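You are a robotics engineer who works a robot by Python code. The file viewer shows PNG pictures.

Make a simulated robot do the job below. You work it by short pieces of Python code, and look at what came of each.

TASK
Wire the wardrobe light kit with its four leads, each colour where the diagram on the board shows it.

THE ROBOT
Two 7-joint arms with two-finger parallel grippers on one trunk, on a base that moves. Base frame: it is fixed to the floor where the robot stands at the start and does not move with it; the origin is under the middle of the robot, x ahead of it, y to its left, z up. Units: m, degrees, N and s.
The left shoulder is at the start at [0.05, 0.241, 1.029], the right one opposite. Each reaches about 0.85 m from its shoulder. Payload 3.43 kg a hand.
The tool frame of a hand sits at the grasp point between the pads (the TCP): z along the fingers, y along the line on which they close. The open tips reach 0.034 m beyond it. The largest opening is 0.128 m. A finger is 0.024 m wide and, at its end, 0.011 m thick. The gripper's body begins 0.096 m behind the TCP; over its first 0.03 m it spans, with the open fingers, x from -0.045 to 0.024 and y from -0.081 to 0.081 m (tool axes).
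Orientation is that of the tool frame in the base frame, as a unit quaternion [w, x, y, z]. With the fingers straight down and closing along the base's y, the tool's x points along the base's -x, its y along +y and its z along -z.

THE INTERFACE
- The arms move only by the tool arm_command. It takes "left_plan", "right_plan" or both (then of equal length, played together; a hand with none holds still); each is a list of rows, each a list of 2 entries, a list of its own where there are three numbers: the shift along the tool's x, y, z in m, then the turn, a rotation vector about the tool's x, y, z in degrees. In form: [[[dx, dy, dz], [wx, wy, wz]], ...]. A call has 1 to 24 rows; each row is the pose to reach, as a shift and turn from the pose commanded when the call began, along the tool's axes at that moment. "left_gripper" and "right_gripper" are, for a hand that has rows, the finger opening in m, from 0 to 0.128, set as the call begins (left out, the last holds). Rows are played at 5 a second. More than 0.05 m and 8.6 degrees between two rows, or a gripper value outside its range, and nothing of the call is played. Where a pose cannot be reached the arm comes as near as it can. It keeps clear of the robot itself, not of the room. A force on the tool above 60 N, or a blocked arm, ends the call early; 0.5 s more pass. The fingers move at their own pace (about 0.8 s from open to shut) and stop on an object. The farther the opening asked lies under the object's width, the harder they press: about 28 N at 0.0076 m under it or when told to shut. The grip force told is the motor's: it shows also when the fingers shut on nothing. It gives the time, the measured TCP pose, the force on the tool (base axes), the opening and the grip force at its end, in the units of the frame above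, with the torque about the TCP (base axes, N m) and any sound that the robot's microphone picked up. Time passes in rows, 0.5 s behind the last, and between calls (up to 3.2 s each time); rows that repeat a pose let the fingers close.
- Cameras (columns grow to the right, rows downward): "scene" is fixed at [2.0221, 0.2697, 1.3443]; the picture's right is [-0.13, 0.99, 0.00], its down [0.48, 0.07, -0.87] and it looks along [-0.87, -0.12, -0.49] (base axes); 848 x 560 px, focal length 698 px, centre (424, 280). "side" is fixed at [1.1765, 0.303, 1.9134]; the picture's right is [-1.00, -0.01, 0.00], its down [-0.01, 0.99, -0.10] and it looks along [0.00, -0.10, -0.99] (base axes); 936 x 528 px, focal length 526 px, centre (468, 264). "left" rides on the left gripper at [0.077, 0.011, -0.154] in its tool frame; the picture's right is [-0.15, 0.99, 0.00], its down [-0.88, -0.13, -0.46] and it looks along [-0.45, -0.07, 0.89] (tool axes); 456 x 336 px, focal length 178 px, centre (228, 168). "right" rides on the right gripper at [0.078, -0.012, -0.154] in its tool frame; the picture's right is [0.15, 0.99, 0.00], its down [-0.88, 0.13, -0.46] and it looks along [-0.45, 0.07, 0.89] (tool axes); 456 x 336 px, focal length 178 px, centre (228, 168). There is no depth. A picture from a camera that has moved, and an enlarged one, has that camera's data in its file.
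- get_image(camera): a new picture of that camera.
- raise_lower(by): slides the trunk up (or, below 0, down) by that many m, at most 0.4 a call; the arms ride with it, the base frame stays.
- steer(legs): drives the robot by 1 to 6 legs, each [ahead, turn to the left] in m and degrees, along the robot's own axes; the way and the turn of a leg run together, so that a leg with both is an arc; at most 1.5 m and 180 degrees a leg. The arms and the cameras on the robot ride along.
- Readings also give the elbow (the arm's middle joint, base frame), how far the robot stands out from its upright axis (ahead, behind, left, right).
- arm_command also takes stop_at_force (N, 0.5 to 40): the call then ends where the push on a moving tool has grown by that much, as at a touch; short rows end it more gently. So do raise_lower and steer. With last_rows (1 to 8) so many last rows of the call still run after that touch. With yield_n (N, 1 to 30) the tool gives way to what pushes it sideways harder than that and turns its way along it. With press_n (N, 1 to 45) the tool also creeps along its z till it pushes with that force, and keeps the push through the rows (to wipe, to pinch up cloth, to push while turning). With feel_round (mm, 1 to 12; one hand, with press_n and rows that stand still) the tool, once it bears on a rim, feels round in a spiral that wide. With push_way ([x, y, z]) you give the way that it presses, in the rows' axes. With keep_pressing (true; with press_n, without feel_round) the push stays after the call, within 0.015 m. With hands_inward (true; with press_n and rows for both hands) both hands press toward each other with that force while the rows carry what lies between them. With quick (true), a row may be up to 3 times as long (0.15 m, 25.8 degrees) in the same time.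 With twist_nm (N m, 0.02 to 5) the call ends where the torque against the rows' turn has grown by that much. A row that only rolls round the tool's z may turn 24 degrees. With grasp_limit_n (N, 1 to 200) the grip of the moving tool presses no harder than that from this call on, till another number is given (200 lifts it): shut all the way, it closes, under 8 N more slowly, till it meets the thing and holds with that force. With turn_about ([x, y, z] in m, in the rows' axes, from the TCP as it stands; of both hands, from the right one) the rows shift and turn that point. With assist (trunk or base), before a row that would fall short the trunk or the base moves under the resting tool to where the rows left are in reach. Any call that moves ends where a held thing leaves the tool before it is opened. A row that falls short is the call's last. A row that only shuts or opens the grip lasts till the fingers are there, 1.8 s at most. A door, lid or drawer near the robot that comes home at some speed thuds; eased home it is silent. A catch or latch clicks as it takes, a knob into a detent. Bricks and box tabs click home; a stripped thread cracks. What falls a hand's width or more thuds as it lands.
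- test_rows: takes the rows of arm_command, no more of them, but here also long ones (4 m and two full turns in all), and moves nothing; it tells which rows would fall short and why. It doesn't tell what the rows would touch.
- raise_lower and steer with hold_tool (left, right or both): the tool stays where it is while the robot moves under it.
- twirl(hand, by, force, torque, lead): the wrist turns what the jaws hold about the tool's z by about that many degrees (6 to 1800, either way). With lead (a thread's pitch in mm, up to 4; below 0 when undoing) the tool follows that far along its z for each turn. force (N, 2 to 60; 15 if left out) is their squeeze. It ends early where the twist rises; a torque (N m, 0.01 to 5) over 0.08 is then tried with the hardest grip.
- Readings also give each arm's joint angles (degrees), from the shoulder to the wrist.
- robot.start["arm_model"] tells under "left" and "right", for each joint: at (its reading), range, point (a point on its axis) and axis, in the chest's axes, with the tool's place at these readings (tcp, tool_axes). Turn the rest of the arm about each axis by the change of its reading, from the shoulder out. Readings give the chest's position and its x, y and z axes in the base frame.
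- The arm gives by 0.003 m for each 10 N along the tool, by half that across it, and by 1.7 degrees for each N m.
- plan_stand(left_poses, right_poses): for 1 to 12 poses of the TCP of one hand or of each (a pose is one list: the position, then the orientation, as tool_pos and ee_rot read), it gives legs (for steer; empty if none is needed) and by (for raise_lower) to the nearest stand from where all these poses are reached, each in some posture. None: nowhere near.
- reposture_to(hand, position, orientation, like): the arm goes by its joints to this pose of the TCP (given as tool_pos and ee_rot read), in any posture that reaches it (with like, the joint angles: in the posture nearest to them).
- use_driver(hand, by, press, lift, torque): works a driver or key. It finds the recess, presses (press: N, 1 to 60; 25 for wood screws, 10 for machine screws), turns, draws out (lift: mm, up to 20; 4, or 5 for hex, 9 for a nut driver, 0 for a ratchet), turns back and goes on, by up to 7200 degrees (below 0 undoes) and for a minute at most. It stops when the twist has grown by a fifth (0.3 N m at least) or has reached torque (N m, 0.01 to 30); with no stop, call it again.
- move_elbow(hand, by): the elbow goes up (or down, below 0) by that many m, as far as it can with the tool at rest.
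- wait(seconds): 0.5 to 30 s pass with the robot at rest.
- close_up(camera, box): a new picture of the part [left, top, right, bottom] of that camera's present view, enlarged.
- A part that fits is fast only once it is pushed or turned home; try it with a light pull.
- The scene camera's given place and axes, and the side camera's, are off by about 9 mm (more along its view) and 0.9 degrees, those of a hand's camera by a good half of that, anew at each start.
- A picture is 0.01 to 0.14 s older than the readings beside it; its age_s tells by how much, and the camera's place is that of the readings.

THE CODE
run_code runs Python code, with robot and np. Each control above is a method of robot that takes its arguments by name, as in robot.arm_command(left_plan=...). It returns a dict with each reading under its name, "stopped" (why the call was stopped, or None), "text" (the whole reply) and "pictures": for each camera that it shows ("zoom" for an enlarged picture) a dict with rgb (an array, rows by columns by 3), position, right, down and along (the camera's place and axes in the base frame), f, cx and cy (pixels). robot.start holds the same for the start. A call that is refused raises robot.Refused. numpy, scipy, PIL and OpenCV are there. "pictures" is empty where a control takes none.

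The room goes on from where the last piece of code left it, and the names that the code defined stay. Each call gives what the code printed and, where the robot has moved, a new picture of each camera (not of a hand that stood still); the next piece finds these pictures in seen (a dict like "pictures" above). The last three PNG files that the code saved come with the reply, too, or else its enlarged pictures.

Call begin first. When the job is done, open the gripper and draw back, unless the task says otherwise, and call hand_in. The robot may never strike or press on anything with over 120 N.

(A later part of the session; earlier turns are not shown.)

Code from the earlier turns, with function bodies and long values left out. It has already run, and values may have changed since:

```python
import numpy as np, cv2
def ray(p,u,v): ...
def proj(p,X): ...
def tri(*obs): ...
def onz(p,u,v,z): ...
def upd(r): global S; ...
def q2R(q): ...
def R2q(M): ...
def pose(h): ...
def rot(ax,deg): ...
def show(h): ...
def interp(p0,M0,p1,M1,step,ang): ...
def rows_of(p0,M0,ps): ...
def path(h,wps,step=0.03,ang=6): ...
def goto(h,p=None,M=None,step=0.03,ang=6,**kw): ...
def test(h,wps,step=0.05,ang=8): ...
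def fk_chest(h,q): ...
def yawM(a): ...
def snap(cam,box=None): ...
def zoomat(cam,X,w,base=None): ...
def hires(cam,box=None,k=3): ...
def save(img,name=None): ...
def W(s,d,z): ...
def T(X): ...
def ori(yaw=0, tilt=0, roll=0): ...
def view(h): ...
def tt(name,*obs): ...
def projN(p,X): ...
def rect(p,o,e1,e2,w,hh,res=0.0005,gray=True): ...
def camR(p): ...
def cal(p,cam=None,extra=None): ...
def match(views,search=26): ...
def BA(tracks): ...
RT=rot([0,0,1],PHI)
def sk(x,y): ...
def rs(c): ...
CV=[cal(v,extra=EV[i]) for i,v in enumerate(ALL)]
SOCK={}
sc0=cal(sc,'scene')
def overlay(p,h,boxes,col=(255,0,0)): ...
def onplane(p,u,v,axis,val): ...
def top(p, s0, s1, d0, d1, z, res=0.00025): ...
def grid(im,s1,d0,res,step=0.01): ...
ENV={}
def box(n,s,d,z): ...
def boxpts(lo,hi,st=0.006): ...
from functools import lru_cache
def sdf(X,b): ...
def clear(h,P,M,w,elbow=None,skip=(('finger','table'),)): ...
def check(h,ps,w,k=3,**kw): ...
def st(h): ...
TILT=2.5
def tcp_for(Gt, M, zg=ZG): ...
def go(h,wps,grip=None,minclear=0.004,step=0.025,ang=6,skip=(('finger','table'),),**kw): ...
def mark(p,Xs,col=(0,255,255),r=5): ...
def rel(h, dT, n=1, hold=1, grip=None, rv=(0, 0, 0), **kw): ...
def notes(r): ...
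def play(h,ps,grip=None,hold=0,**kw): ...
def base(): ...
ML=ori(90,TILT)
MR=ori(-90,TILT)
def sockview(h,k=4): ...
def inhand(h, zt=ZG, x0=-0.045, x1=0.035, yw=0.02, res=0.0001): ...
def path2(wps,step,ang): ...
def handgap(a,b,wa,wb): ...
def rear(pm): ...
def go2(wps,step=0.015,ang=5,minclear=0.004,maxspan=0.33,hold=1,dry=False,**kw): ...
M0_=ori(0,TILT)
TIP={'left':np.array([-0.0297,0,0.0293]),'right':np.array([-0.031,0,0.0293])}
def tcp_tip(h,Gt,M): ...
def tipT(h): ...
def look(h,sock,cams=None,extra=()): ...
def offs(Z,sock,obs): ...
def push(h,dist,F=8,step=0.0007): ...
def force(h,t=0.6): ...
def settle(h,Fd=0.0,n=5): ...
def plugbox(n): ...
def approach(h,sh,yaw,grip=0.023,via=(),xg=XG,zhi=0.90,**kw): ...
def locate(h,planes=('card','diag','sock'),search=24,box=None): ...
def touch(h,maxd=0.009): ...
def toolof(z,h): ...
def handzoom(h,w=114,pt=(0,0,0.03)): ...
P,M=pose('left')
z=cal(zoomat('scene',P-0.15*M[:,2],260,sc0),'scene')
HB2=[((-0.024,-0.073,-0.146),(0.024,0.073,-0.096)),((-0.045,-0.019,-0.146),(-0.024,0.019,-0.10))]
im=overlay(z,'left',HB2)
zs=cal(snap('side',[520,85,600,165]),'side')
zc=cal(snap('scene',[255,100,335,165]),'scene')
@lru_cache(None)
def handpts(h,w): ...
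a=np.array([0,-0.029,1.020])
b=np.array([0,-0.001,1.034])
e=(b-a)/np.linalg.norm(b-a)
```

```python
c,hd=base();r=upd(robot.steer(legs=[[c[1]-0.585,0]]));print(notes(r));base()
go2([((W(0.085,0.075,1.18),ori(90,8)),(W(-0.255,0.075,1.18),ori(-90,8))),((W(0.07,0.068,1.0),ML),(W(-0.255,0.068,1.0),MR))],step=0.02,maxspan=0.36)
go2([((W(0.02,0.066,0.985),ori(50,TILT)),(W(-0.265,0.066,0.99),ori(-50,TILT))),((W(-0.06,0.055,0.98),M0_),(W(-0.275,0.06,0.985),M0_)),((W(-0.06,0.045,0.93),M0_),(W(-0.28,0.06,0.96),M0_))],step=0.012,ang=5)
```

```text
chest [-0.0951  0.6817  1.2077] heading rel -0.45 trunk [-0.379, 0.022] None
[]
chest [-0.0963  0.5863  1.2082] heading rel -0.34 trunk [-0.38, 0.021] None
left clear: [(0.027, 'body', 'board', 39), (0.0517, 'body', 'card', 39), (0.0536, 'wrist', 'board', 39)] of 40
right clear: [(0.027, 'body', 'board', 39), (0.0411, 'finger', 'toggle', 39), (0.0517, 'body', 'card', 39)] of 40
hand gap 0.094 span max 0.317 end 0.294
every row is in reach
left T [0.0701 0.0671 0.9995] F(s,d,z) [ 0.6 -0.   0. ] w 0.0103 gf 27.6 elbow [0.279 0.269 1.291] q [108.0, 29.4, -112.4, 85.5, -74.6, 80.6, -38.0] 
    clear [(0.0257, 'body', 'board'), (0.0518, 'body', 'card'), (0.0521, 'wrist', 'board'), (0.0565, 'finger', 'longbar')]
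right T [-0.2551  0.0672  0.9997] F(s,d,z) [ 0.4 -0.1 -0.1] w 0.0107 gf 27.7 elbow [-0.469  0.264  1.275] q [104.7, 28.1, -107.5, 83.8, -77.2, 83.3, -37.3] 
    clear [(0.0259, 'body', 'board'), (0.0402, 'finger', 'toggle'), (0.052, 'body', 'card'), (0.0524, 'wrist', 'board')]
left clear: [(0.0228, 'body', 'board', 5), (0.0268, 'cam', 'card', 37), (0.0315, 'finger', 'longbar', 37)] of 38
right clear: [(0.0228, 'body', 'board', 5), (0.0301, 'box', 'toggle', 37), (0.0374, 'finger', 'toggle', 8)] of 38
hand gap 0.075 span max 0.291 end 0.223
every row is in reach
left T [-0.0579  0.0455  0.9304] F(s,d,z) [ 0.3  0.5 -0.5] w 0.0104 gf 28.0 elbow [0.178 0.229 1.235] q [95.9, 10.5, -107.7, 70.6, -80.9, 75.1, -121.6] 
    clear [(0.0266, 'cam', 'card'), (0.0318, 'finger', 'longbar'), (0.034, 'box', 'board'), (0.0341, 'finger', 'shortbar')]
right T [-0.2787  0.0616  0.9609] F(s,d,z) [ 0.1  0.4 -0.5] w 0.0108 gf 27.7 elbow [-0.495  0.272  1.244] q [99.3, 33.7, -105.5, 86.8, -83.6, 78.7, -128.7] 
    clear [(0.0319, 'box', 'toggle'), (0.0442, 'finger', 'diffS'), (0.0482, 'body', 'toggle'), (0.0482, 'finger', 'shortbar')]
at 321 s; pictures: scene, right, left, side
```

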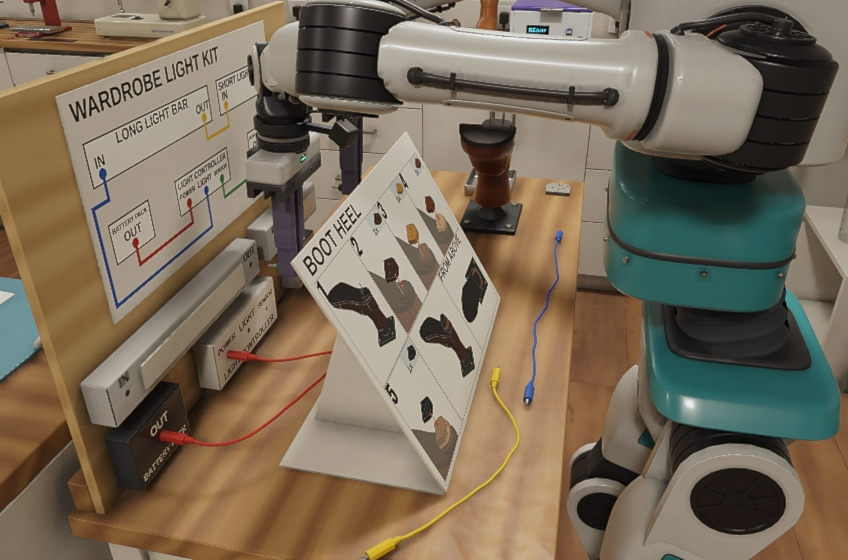

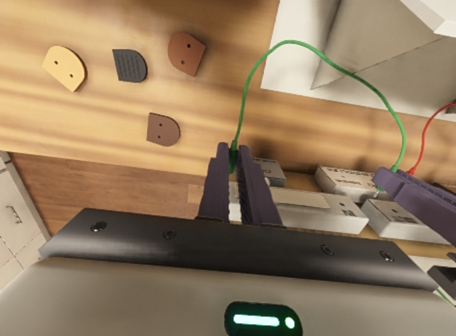

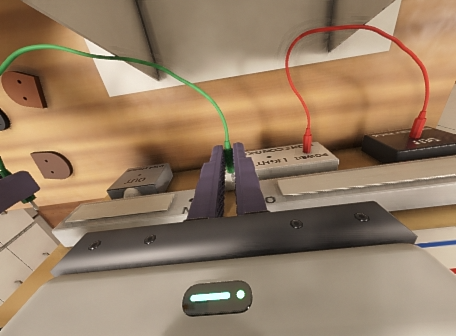

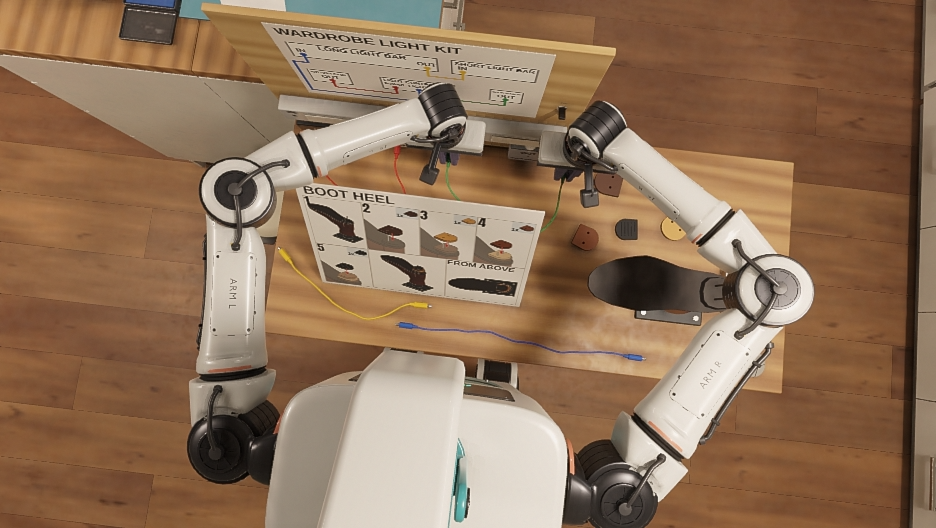

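```python
locate('left',('sock',));locate('right',('sock',))
wps=[(W(-0.060,0.0395,0.915),M0_),(tcp_tip('left',(-0.060,0.005,0.830),M0_),M0_)]
test('left',wps)
go('left',wps,step=0.005,hold=2,stop_at_force=4)
Z=look('left','sensor')
```

```text
left n 4 true-read mm [1.3 1.3 1.2] deg [ 0.    0.03 -0.09] res 0.1
right n 5 true-read mm [-0.3  2.2  0.5] deg [-0.05 -0.09 -0.03] res 0.09
every row is in reach
left clear: [(0.0081, 'cam', 'card', 8), (0.0179, 'box', 'longbar', 9), (0.02, 'box', 'shortbar', 9)] of 10
left T [-0.0611  0.0403  0.8573] F(s,d,z) [ 0.  -0.3 -0.1] w 0.0104 gf 27.7 elbow [0.162 0.226 1.192] q [88.2, 7.4, -110.3, 64.2, -84.6, 69.7, -123.0] 
    clear [(0.0083, 'cam', 'card'), (0.0161, 'box', 'longbar'), (0.0177, 'box', 'shortbar'), (0.024, 'body', 'shortbar')]
left socket px [359.4 321.7] tip px [342.5 265.3]
right socket px [362.9 294.6] tip px [368.9 255.3]
scene socket px [162.6 222.1] tip px [204.3 234. ]
saved v048_.png (980, 1320, 3)
tip [-0.061   0.0061  0.8282] socket [-0.06  0.    0.83]
at 325 s; pictures: scene, left, side, v048_.png
```

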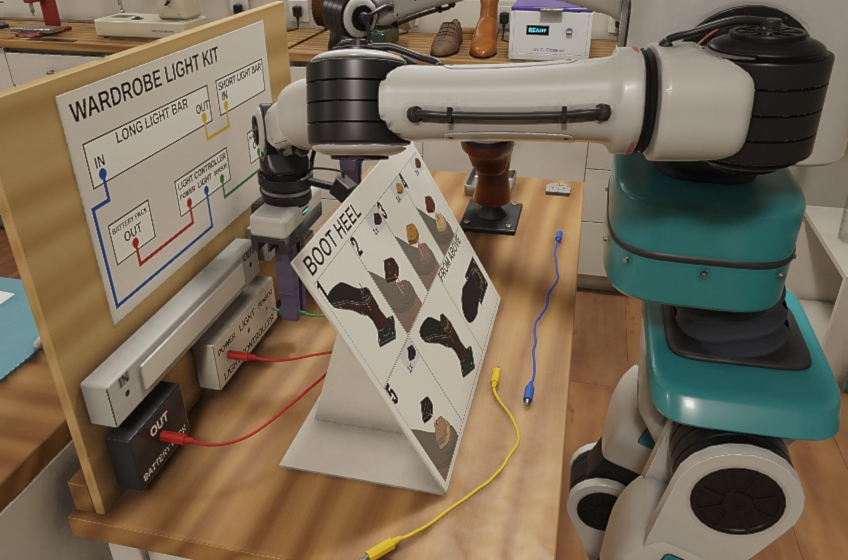

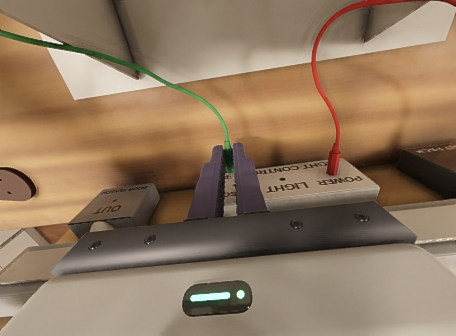

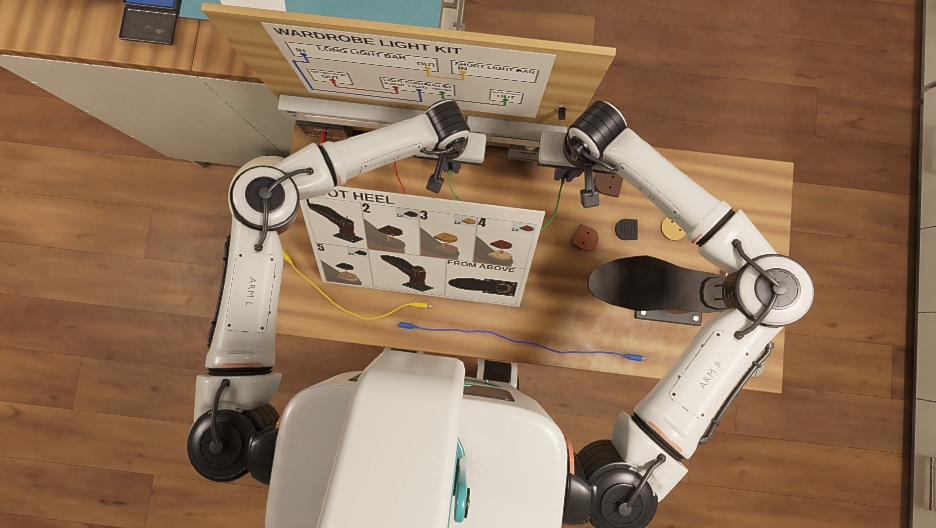

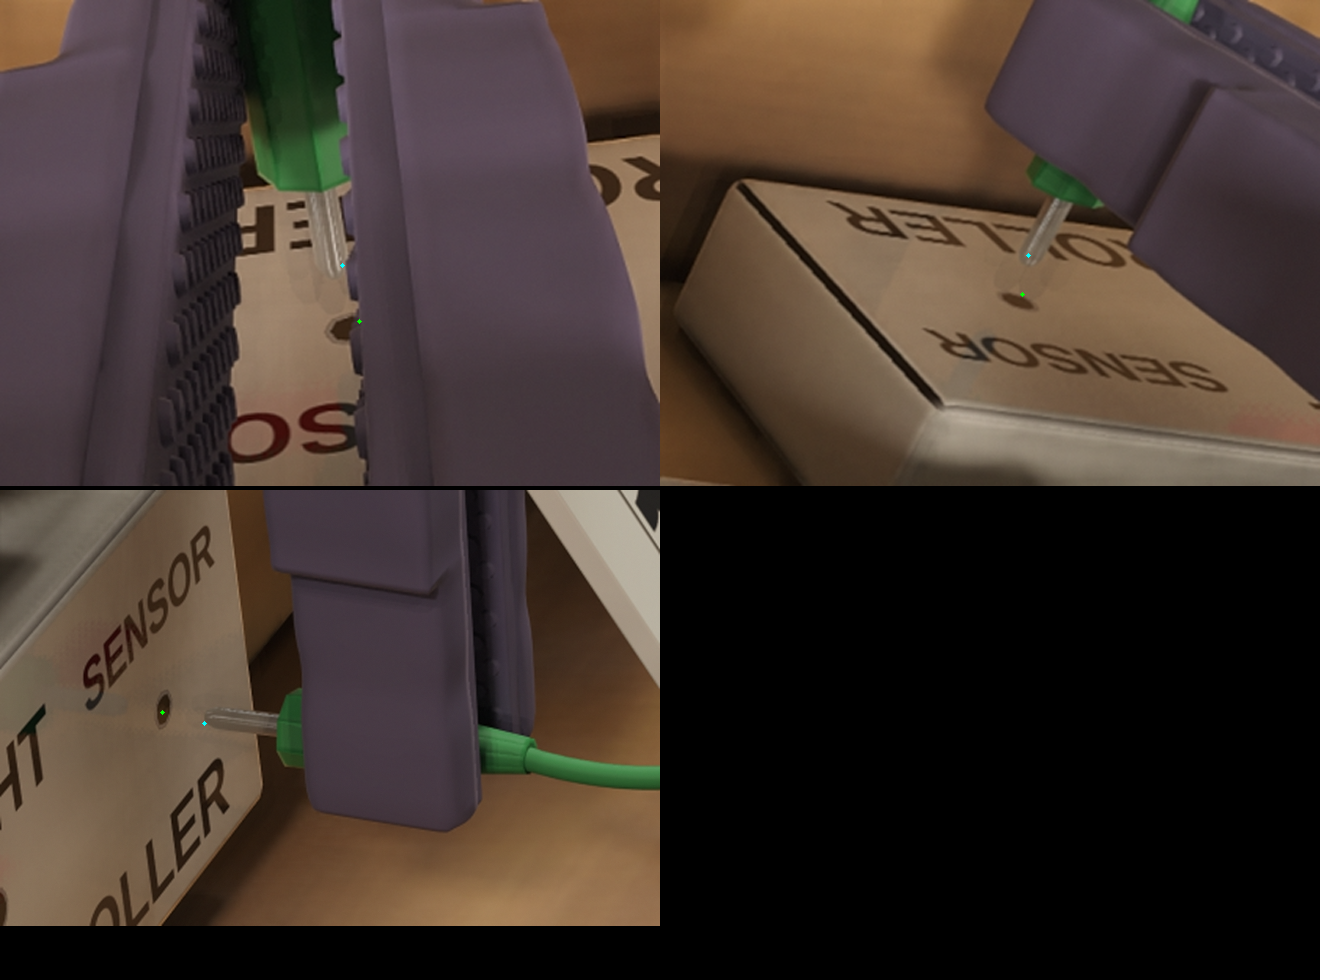

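```python
o=offs(Z,'sensor',{'left':((348,327),(334,273)),'right':((358,301),(368,260)),'scene':((163,220),(208,227))})
rel('left',(-o[0],0.0015-o[1],-o[2]),n=2,hold=2)
Z=look('left','sensor')
```

```text
offset mm (s,d,z) [-0.7868  6.5742 -0.9379] res px [-1.9 -1.7  1.4  2.2 -1.4  0.7]
left socket px [353.6 299.3] tip px [348.5 290.9]
right socket px [366.5 278.2] tip px [366.7 272. ]
scene socket px [179.6 227.7] tip px [187.2 227.8]
saved v049_.png (980, 1320, 3)
tip [-0.0604  0.001   0.8299] socket [-0.06  0.    0.83]
at 325 s; pictures: scene, left, side, v049_.png
```

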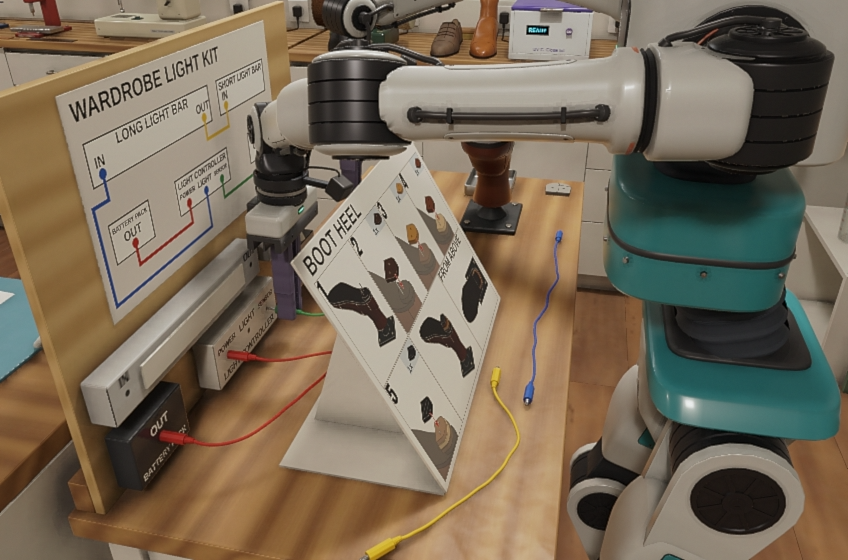

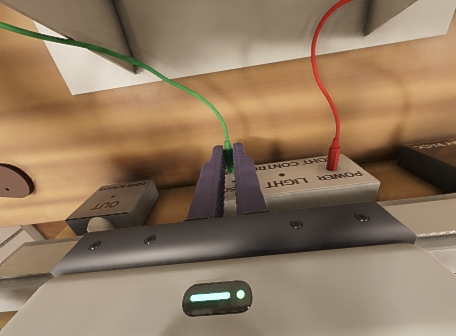

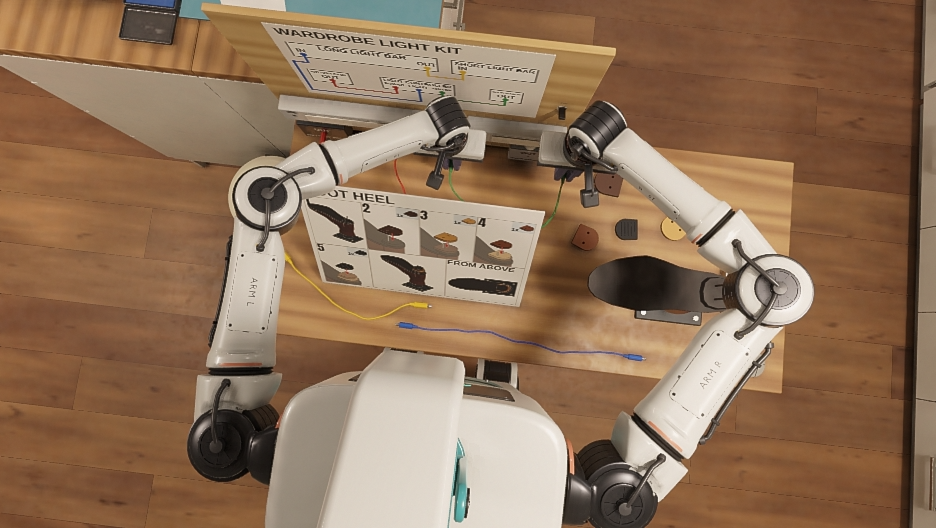

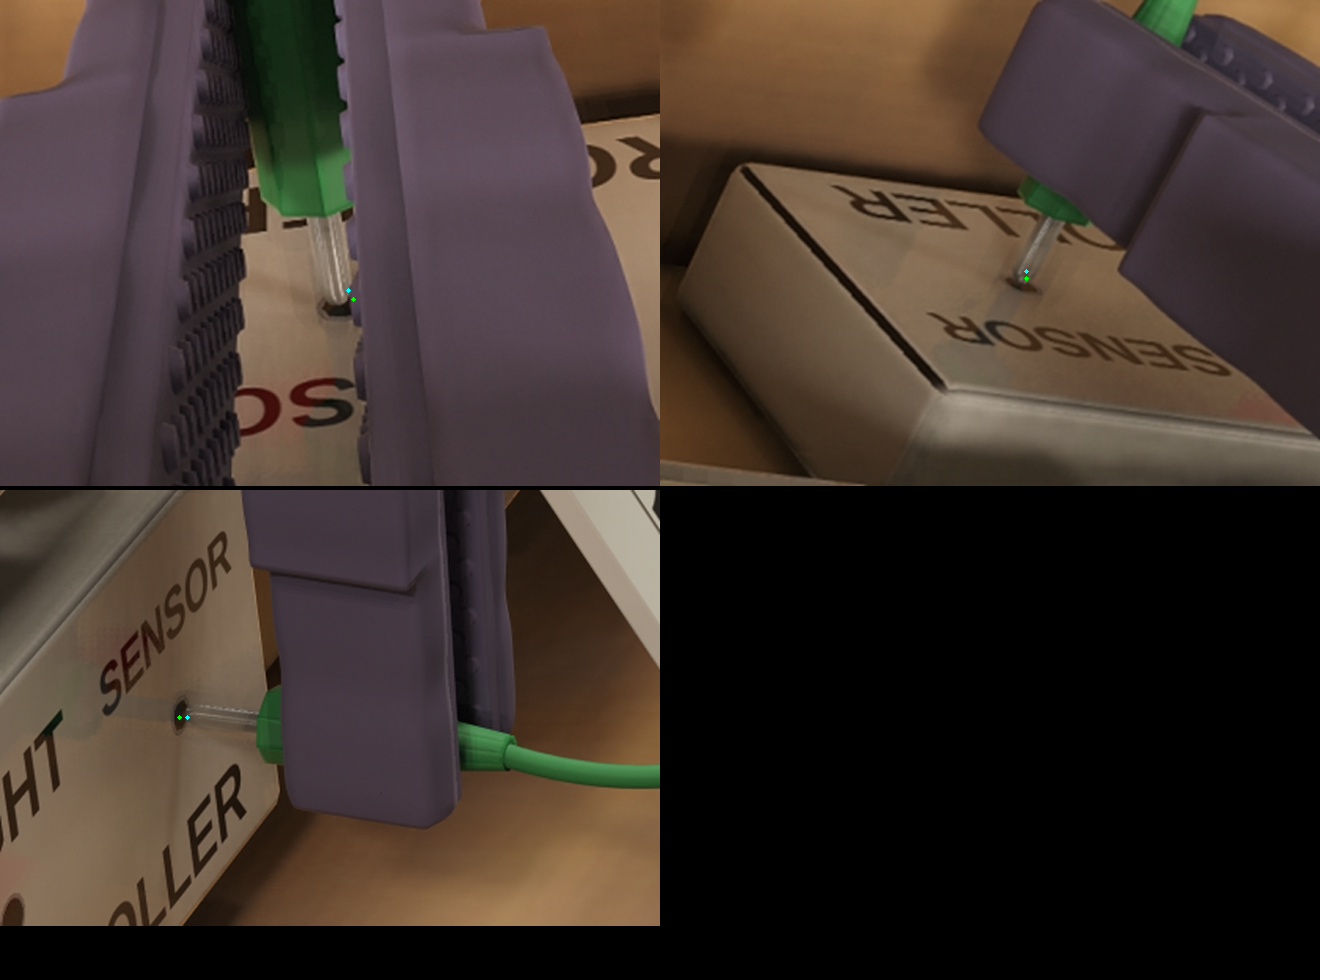

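```python
def ease(h,lim=0.0006):
    F=force(h);v=(np.clip(F[0]*0.00015,-lim,lim),0,np.clip(F[2]*0.0002,-lim,lim));print('  F',F.round(1))
    if max(abs(F[0]),abs(F[2]))>1.0: rel(h,v,hold=0)
    return F
rel('left',(0,0,-0.0002),hold=0)
r=push('left',0.005,5);ease('left')
if not r['stopped']:
    r=push('left',0.005,12);ease('left')
    if not r['stopped']: r=push('left',0.004,10);ease('left')
Z=look('left','sensor')
```

```text
[] tip [-59.5374  -3.358  829.9242] F [0.1 1.9 0.3] tq [ 0.04 -0.01  0.03] w 0.0104
  F [0.1 1.8 0.5]
[] tip [-60.2875  -6.7703 830.4277] F [0.5 4.3 0.6] tq [ 0.1  -0.01  0.  ] w 0.0104
  F [-0.   4.   0.3]
[] tip [-59.7963  -9.1102 828.8813] F [0.3 8.9 2.1] tq [ 0.13 -0.03 -0.01] w 0.0103
  F [0.9 7.5 2.9]
left socket px [344.1 261.6] tip px [357.7 330.1]
right socket px [379.9 252.3] tip px [351. 296.]
scene socket px [211.8 228.2] tip px [155.7 228.4]
saved v050_.png (980, 1320, 3)
tip [-0.0598 -0.0091  0.8289] socket [-0.06  0.    0.83]
at 334 s; pictures: scene, left, side, v050_.png
```

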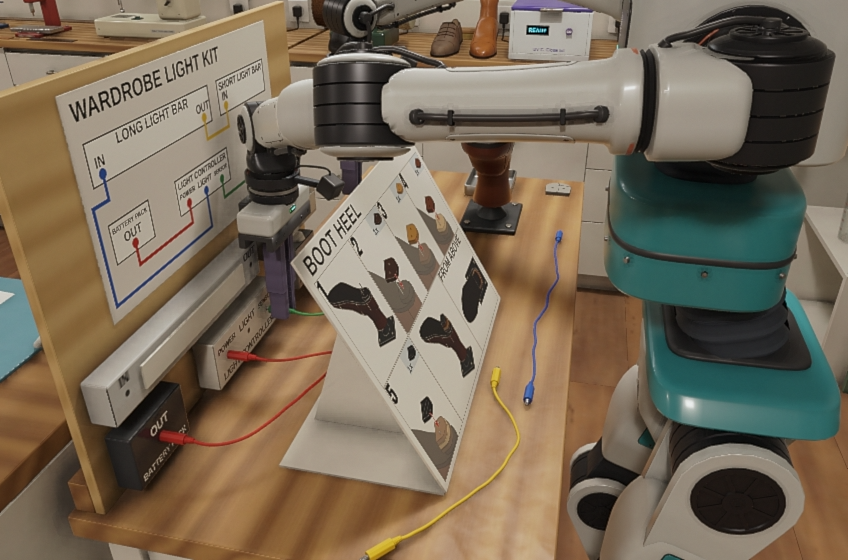

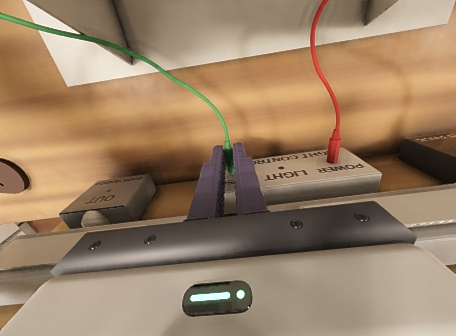

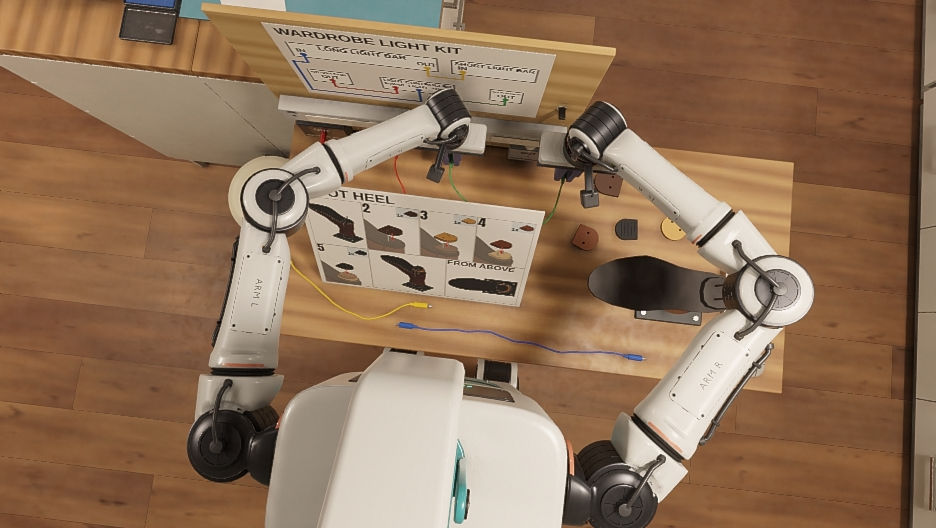

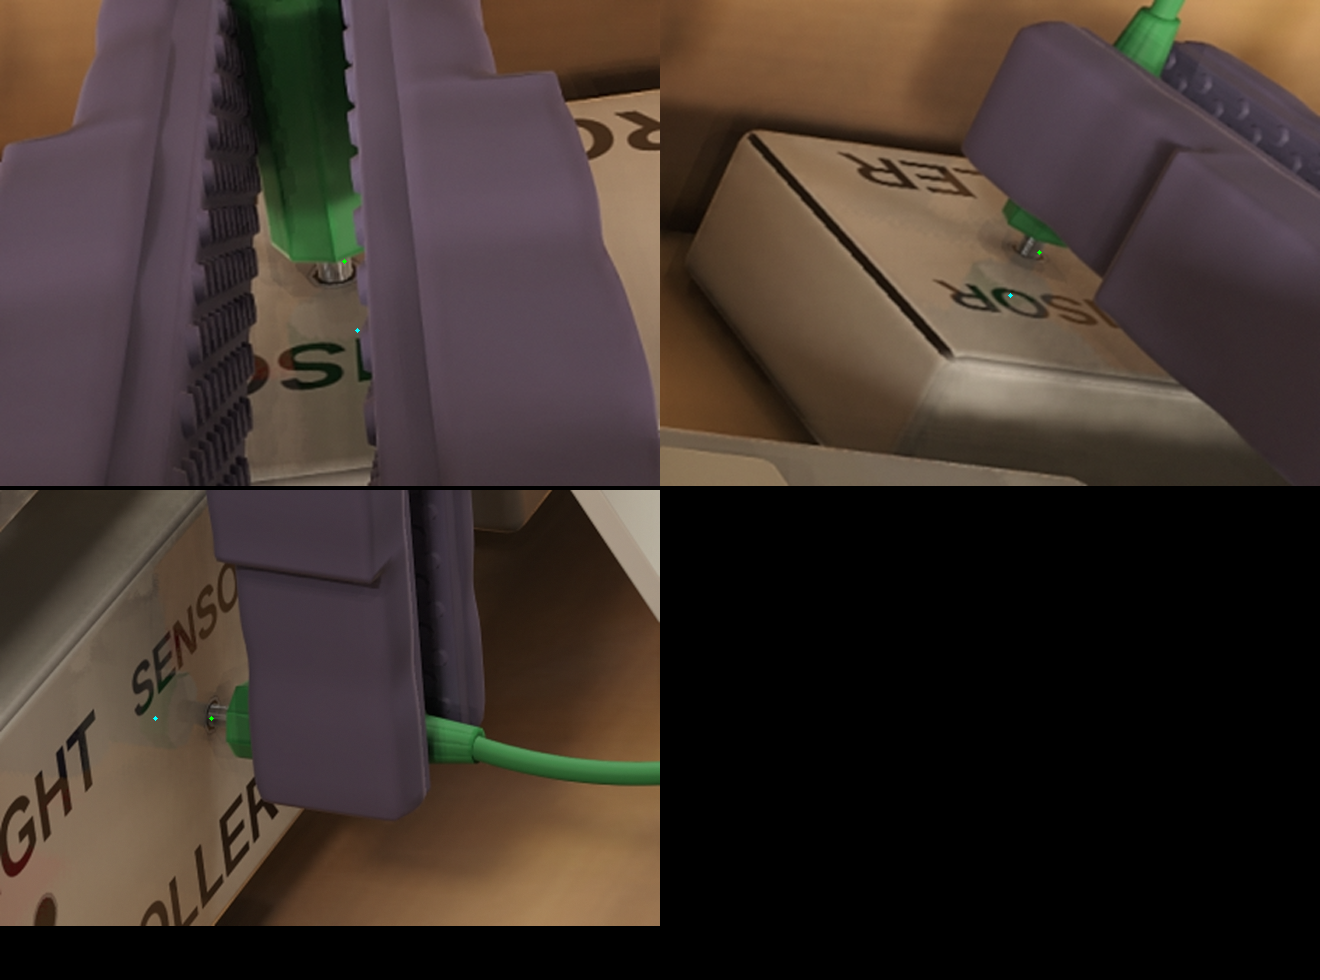

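```python
r=push('left',0.0045,10);ease('left')
r=push('left',0.002,6,step=0.0005);print(force('left'));st('left')
Z=look('left','sensor')
```

```text
['heard: snap']
['heard: snap'] tip [-60.109  -13.8393 829.5346] F [1.1 8.9 0.5] tq [ 0.25 -0.02  0.04] w 0.0103
  F [1.  8.5 1. ]
[] tip [-59.5066 -13.7285 829.3895] F [ 0.4 13.3  1.1] tq [ 0.25 -0.01  0.04] w 0.0103
[-0.3063 12.7356  0.5   ]
left T [-0.0596  0.0201  0.859 ] F(s,d,z) [-0.3 12.7  0.5] w 0.0103 gf 27.4 elbow [0.141 0.224 1.183] q [86.7, 4.2, -109.0, 54.6, -82.6, 71.8, -129.8] 
    clear [(0.0067, 'box', 'board'), (0.0071, 'finger', 'ctrl'), (0.0084, 'wrist', 'board'), (0.0089, 'finger', 'longbar')]
left socket px [339.6 240.4] tip px [362.9 350.4]
right socket px [385.2 239.2] tip px [346.6 308.2]
scene socket px [226.8 231. ] tip px [141.1 225.8]
saved v051_.png (980, 1320, 3)
tip [-0.0595 -0.0137  0.8294] socket [-0.06  0.    0.83]
at 339 s; pictures: scene, left, side, v051_.png
```

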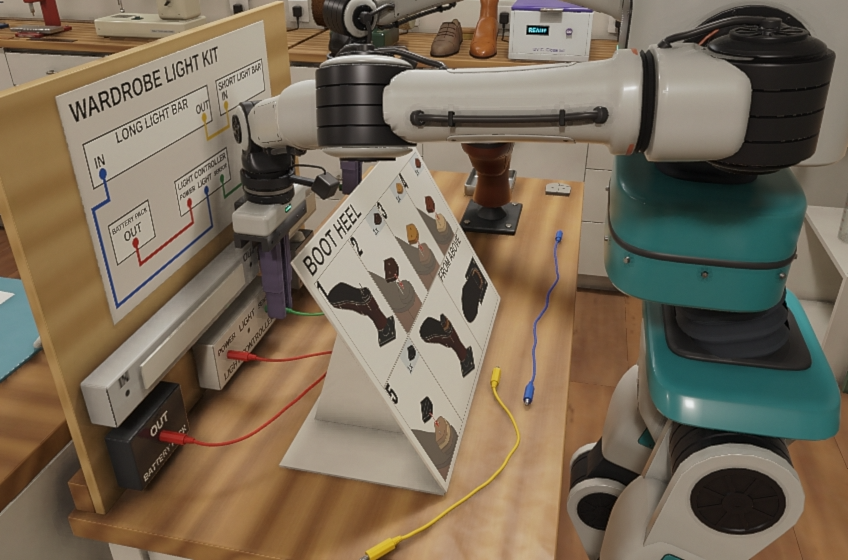

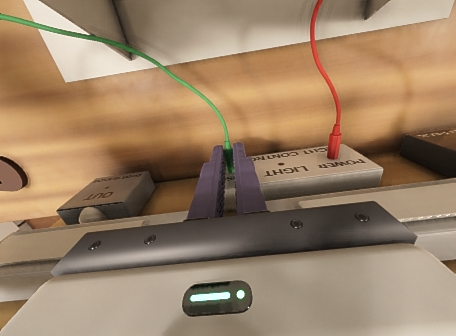

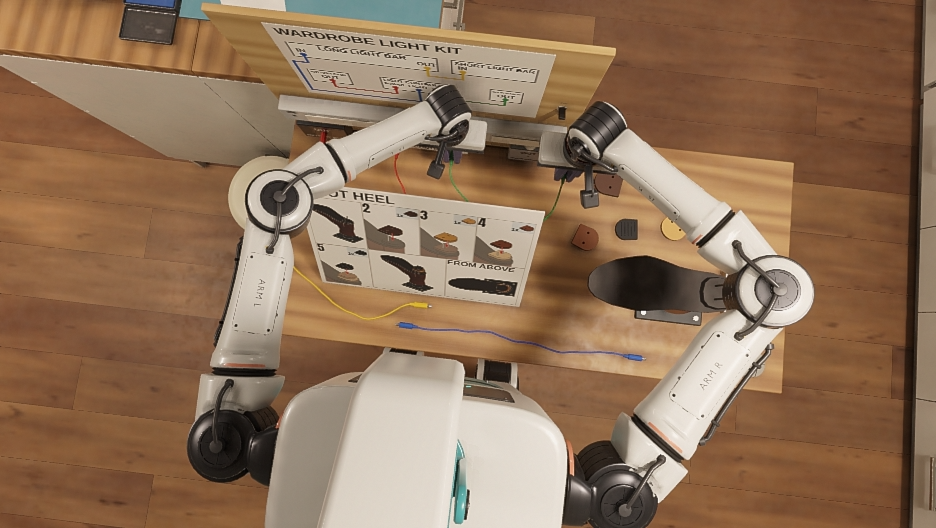

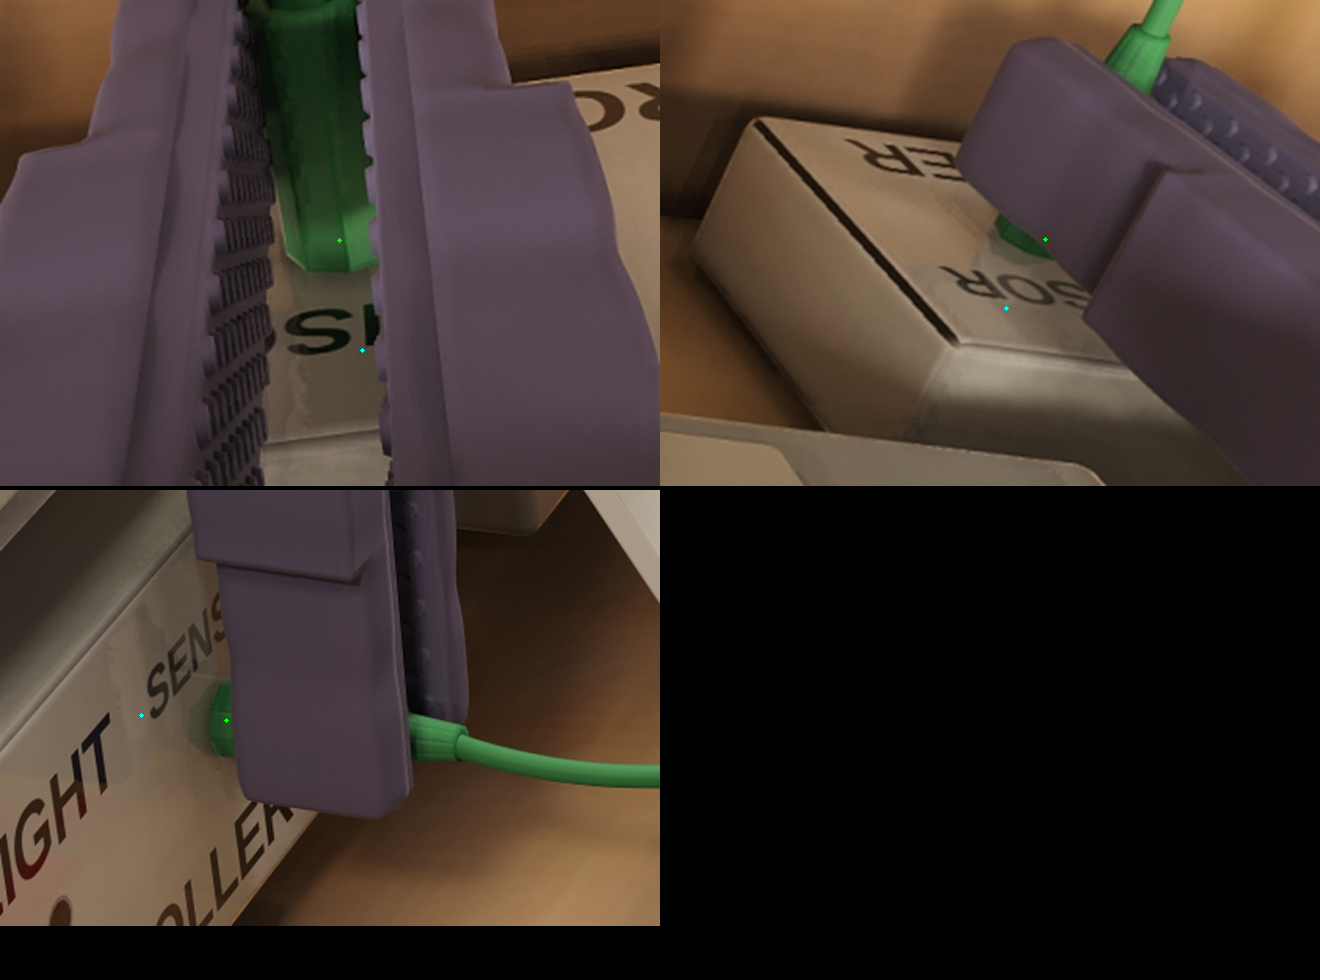

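```python
settle('left',-1.5,6);settle('left',2.0,3)
rel('left',(0,0,0),hold=3,grip=0.021)
go('left',[(pose('left')[0]+RT@np.array([0,0.004,0.02]),M0_),(W(-0.06,0.035,0.93),M0_),(W(-0.01,0.05,0.955),M0_)],step=0.012)
plugbox('sensor')
MD_=ori(0,TILT,-4)
wps=[(W(-0.2145,0.058,0.96),MD_),(W(-0.2145,0.046,0.93),MD_),(W(-0.2145,0.0395,0.912),MD_),(tcp_tip('right',(-0.2164,0.005,0.830),MD_),MD_)]
test('right',wps)
go('right',wps[:2],step=0.01)
go('right',wps[2:],step=0.005,hold=2,stop_at_force=4)
Z=look('right','door',cams=('right','left'))
```

```text
F [ 0.2 13.2  1.7] tip [-59.5 -13.7 829.4]
  F [ 0.5  8.2 -1.5] tip [-59.6 -13.6 829.3]
  F [ 0.9  4.1 -1.9] tip [-59.5 -13.7 829.4]
  F [-0.6  3.2 -0.4] tip [-59.6 -13.7 829.4]
  F [ 0.5 -2.2 -0.6] tip [-59.7 -13.7 829.4]
  F [-0.  -2.5  0.2] tip [-59.7 -13.7 829.4]
  F [-0.1  0.1  1.2] tip [-59.5 -13.7 829.5]
  F [-0.3  2.2 -2.2] tip [-59.5 -13.7 829.4]
left clear: [(0.0076, 'finger', 'ctrl', 0), (0.0089, 'box', 'board', 0), (0.01, 'finger', 'longbar', 0)] of 18
left T [-0.0099  0.0494  0.956 ] F(s,d,z) [-0.4 -1.3 -0.7] w 0.0207 gf 0.0 elbow [0.223 0.238 1.25 ] q [99.2, 19.0, -107.1, 78.2, -80.8, 76.8, -122.4] 
    clear [(0.0319, 'finger', 'diffL'), (0.0358, 'finger', 'longbar'), (0.038, 'box', 'board'), (0.0424, 'wrist', 'board')]
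every row is in reach
right clear: [(0.0169, 'box', 'toggle', 13), (0.0238, 'body', 'toggle', 13), (0.0258, 'cam', 'card', 13)] of 14
right T [-0.2141  0.0463  0.9288] F(s,d,z) [0.9 0.2 0.5] w 0.0107 gf 28.4 elbow [-0.428  0.243  1.226] q [95.1, 19.7, -106.4, 77.0, -86.5, 78.7, -123.8] 
    clear [(0.0174, 'box', 'toggle'), (0.0236, 'cam', 'card'), (0.0247, 'body', 'toggle'), (0.0287, 'finger', 'diffS')]
right clear: [(0.0079, 'cam', 'card', 9), (0.0162, 'box', 'shortbar', 9), (0.0173, 'box', 'toggle', 0)] of 10
right T [-0.2132  0.0395  0.8592] F(s,d,z) [-0.3  0.2  0. ] w 0.0107 gf 28.6 elbow [-0.41   0.236  1.19 ] q [87.7, 16.6, -108.7, 70.1, -89.8, 73.2, -126.1] 
    clear [(0.0085, 'cam', 'card'), (0.0162, 'box', 'shortbar'), (0.0218, 'body', 'shortbar'), (0.0246, 'flange', 'toggle')]
right socket px [360.2 319.3] tip px [378.9 278.5]
left socket px [373.6 299.3] tip px [365.3 269.1]
saved v052_.png (490, 1320, 3)
tip [-0.2152  0.0054  0.8301] socket [-0.2164  0.      0.83  ]
at 358 s; pictures: scene, right, left, side, v052_.png
```

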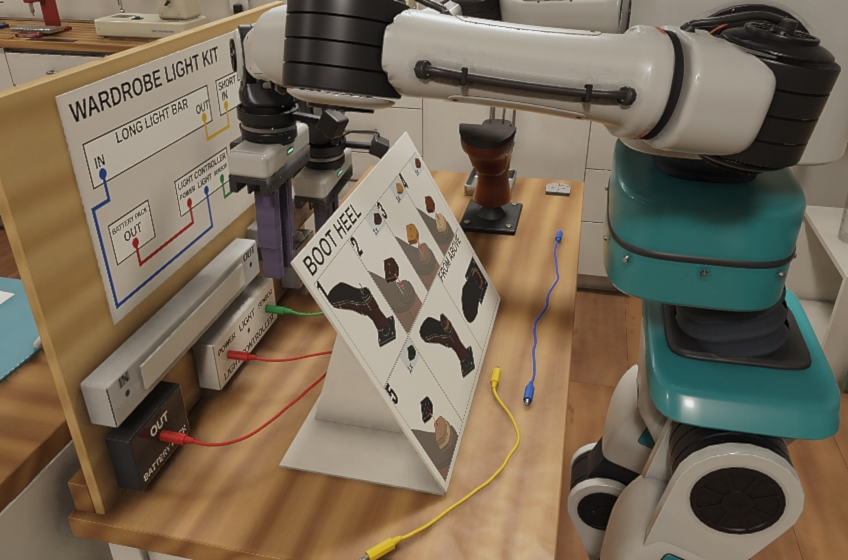

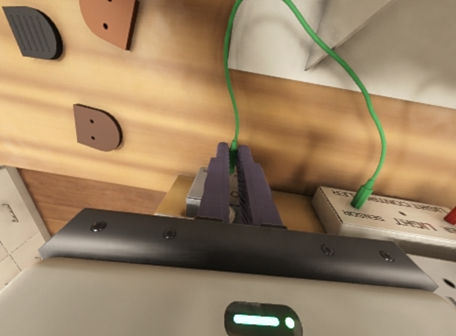

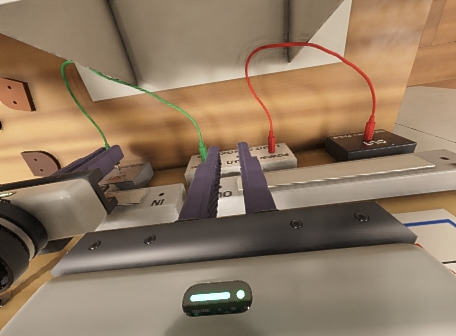

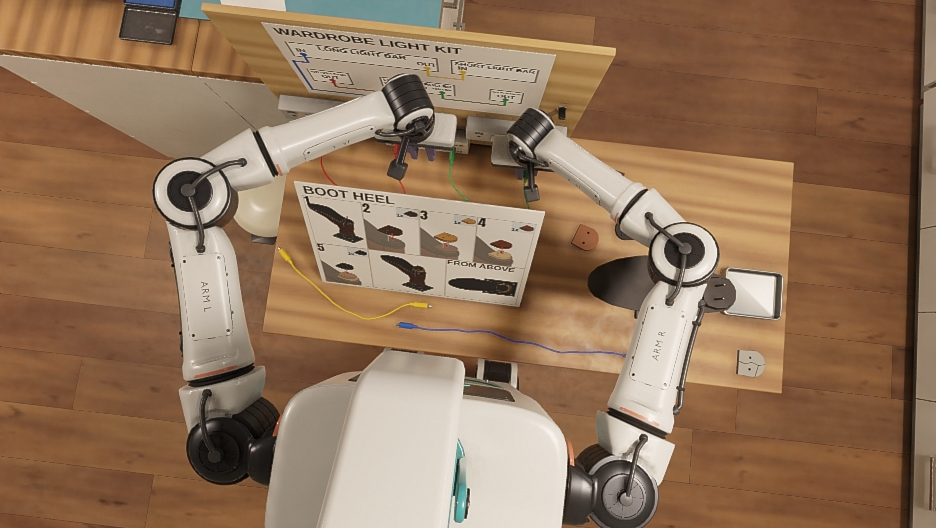

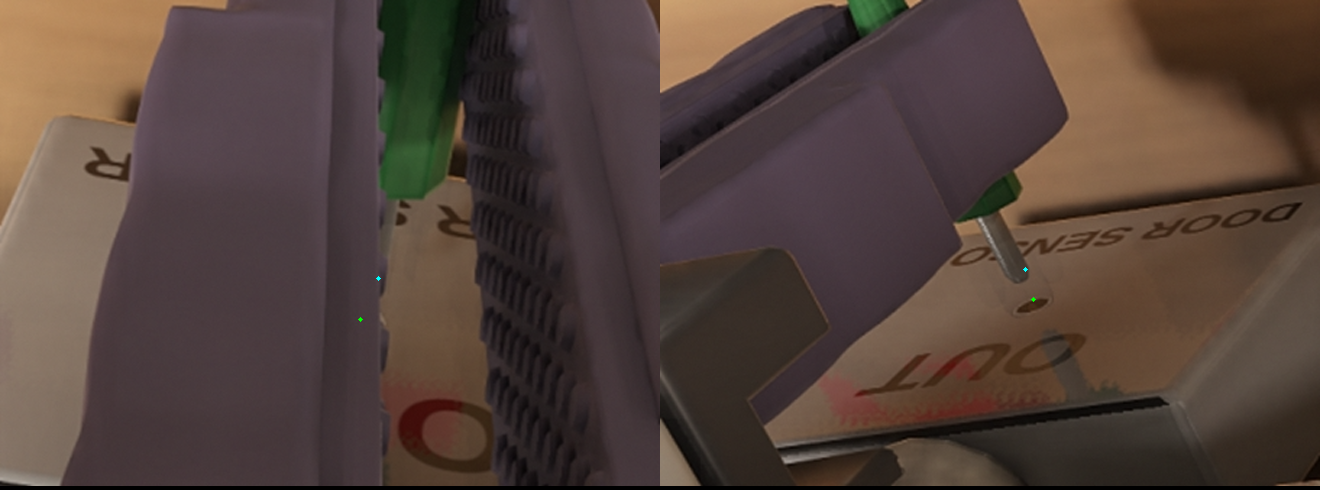

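```python
o=offs(Z,'door',{'right':((363,325),(368,278)),'left':((373,305),(360,276))})
rel('right',(0.0002,-0.0035,0),n=2,hold=2)
Z=look('right','door',cams=('right','left'))
z=Z['left'];u,v=proj(z,W(*SOCK['door'])).astype(int);save(cv2.resize(z['rgb'][v-60:v+60,u-80:u+80],None,fx=5,fy=5,interpolation=cv2.INTER_CUBIC))
```

```text
offset mm (s,d,z) [-0.3308  5.0335 -0.9792] res px [-0.3  0.9  0.1 -1.5]
right socket px [368.7 305.4] tip px [369.8 293.1]
left socket px [368.9 287.8] tip px [368.8 280. ]
saved v053_.png (490, 1320, 3)
tip [-0.2165  0.0009  0.8291] socket [-0.2164  0.      0.83  ]
saved v054_.png (600, 800, 3)
at 359 s; pictures: scene, right, side, v053_.png, v054_.png
```

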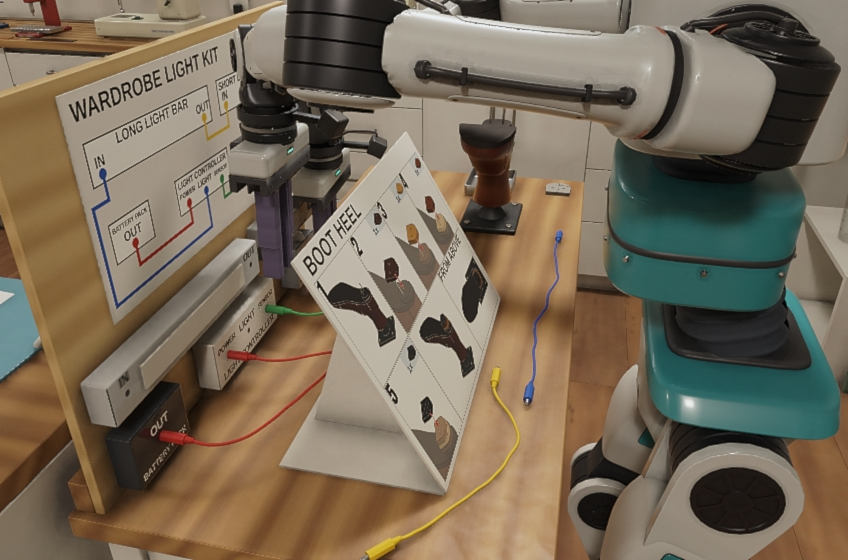

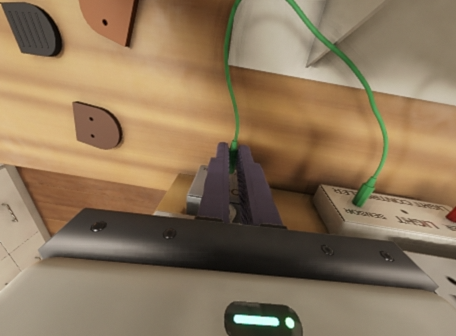

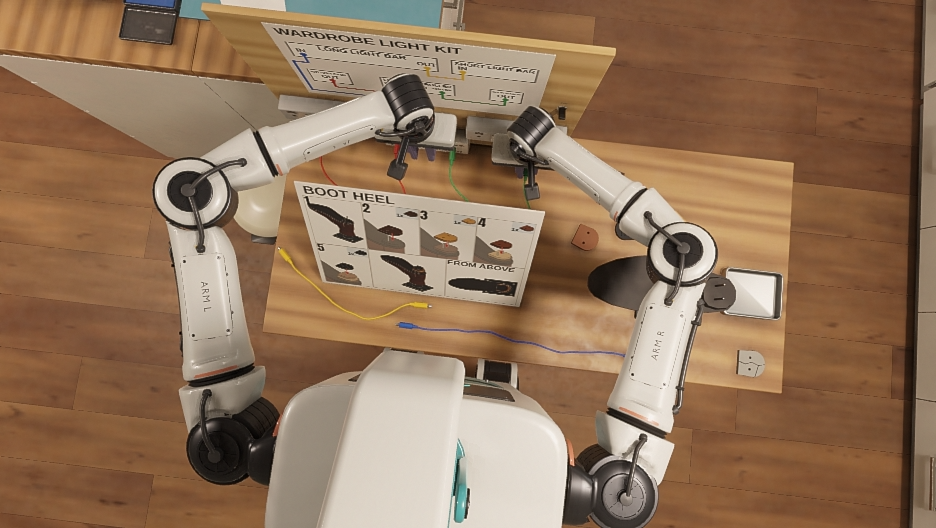

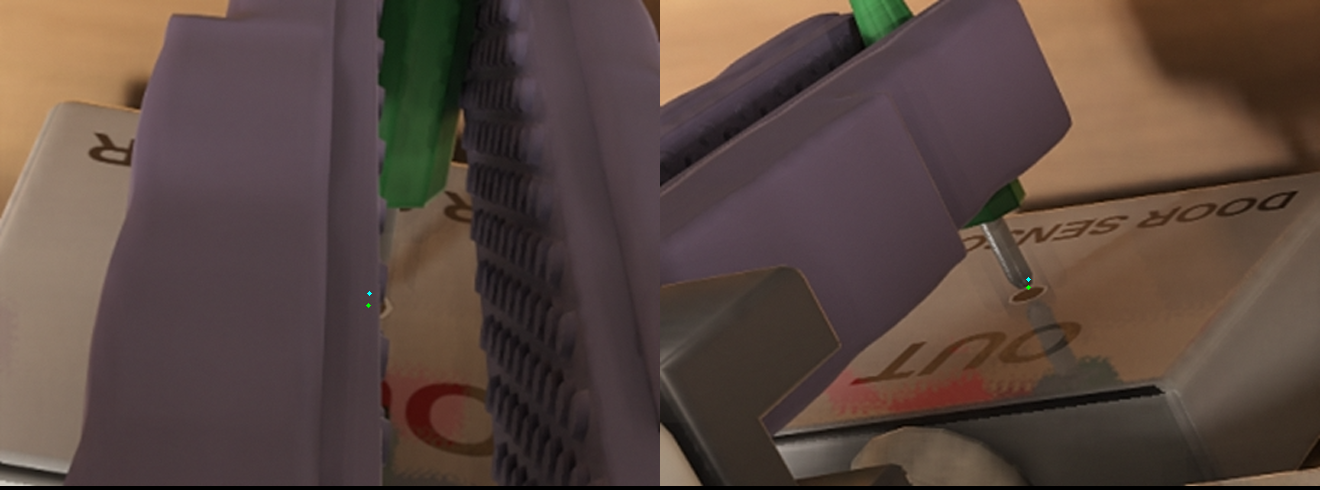

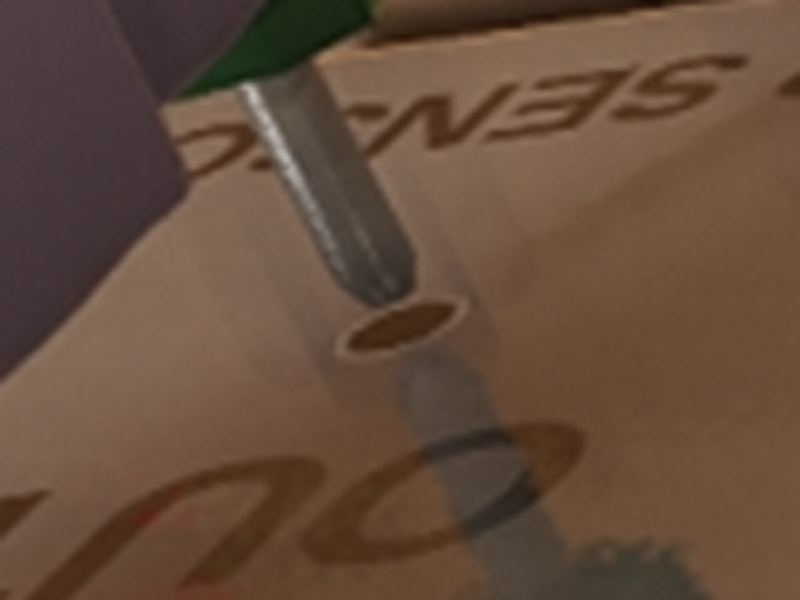

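```python
r=push('right',0.005,5);F=ease('right')
if not r['stopped'] and F[1]<4.5:
    r=push('right',0.005,10);ease('right')
    if not r['stopped']: r=push('right',0.004,10);ease('right')
st('right')
Z=look('right','door',cams=('right','left'))
```

```text
[] tip [-216.8565   -4.9104  829.3557] F [-2.4  1.6  0.1] tq [ 0.05  0.06 -0.06] w 0.0107
  F [-1.9  2.9  0.2]
[] tip [-216.1798   -7.2266  830.0989] F [-2.1  3.6 -0.2] tq [ 0.05  0.06 -0.03] w 0.0107
  F [-1.5  3.4  0.2]
[] tip [-216.4992   -7.6006  830.0074] F [-1.3  6.4  1.4] tq [ 0.2   0.03 -0.03] w 0.0107
  F [-1.6  7.8  1.2]
right T [-0.2145  0.0262  0.8595] F(s,d,z) [-1.2  7.4  1.2] w 0.0107 gf 27.9 elbow [-0.4    0.234  1.186] q [86.9, 14.5, -108.0, 64.3, -88.6, 74.1, -129.9] 
    clear [(0.011, 'body', 'shortbar'), (0.0112, 'finger', 'diffS'), (0.0129, 'box', 'board'), (0.0132, 'finger', 'door')]
right socket px [376.7 267.4] tip px [364.2 330.3]
left socket px [358.  262.6] tip px [378.5 303.6]
saved v055_.png (490, 1320, 3)
tip [-0.2165 -0.0076  0.83  ] socket [-0.2164  0.      0.83  ]
at 368 s; pictures: scene, right, side, v055_.png
```

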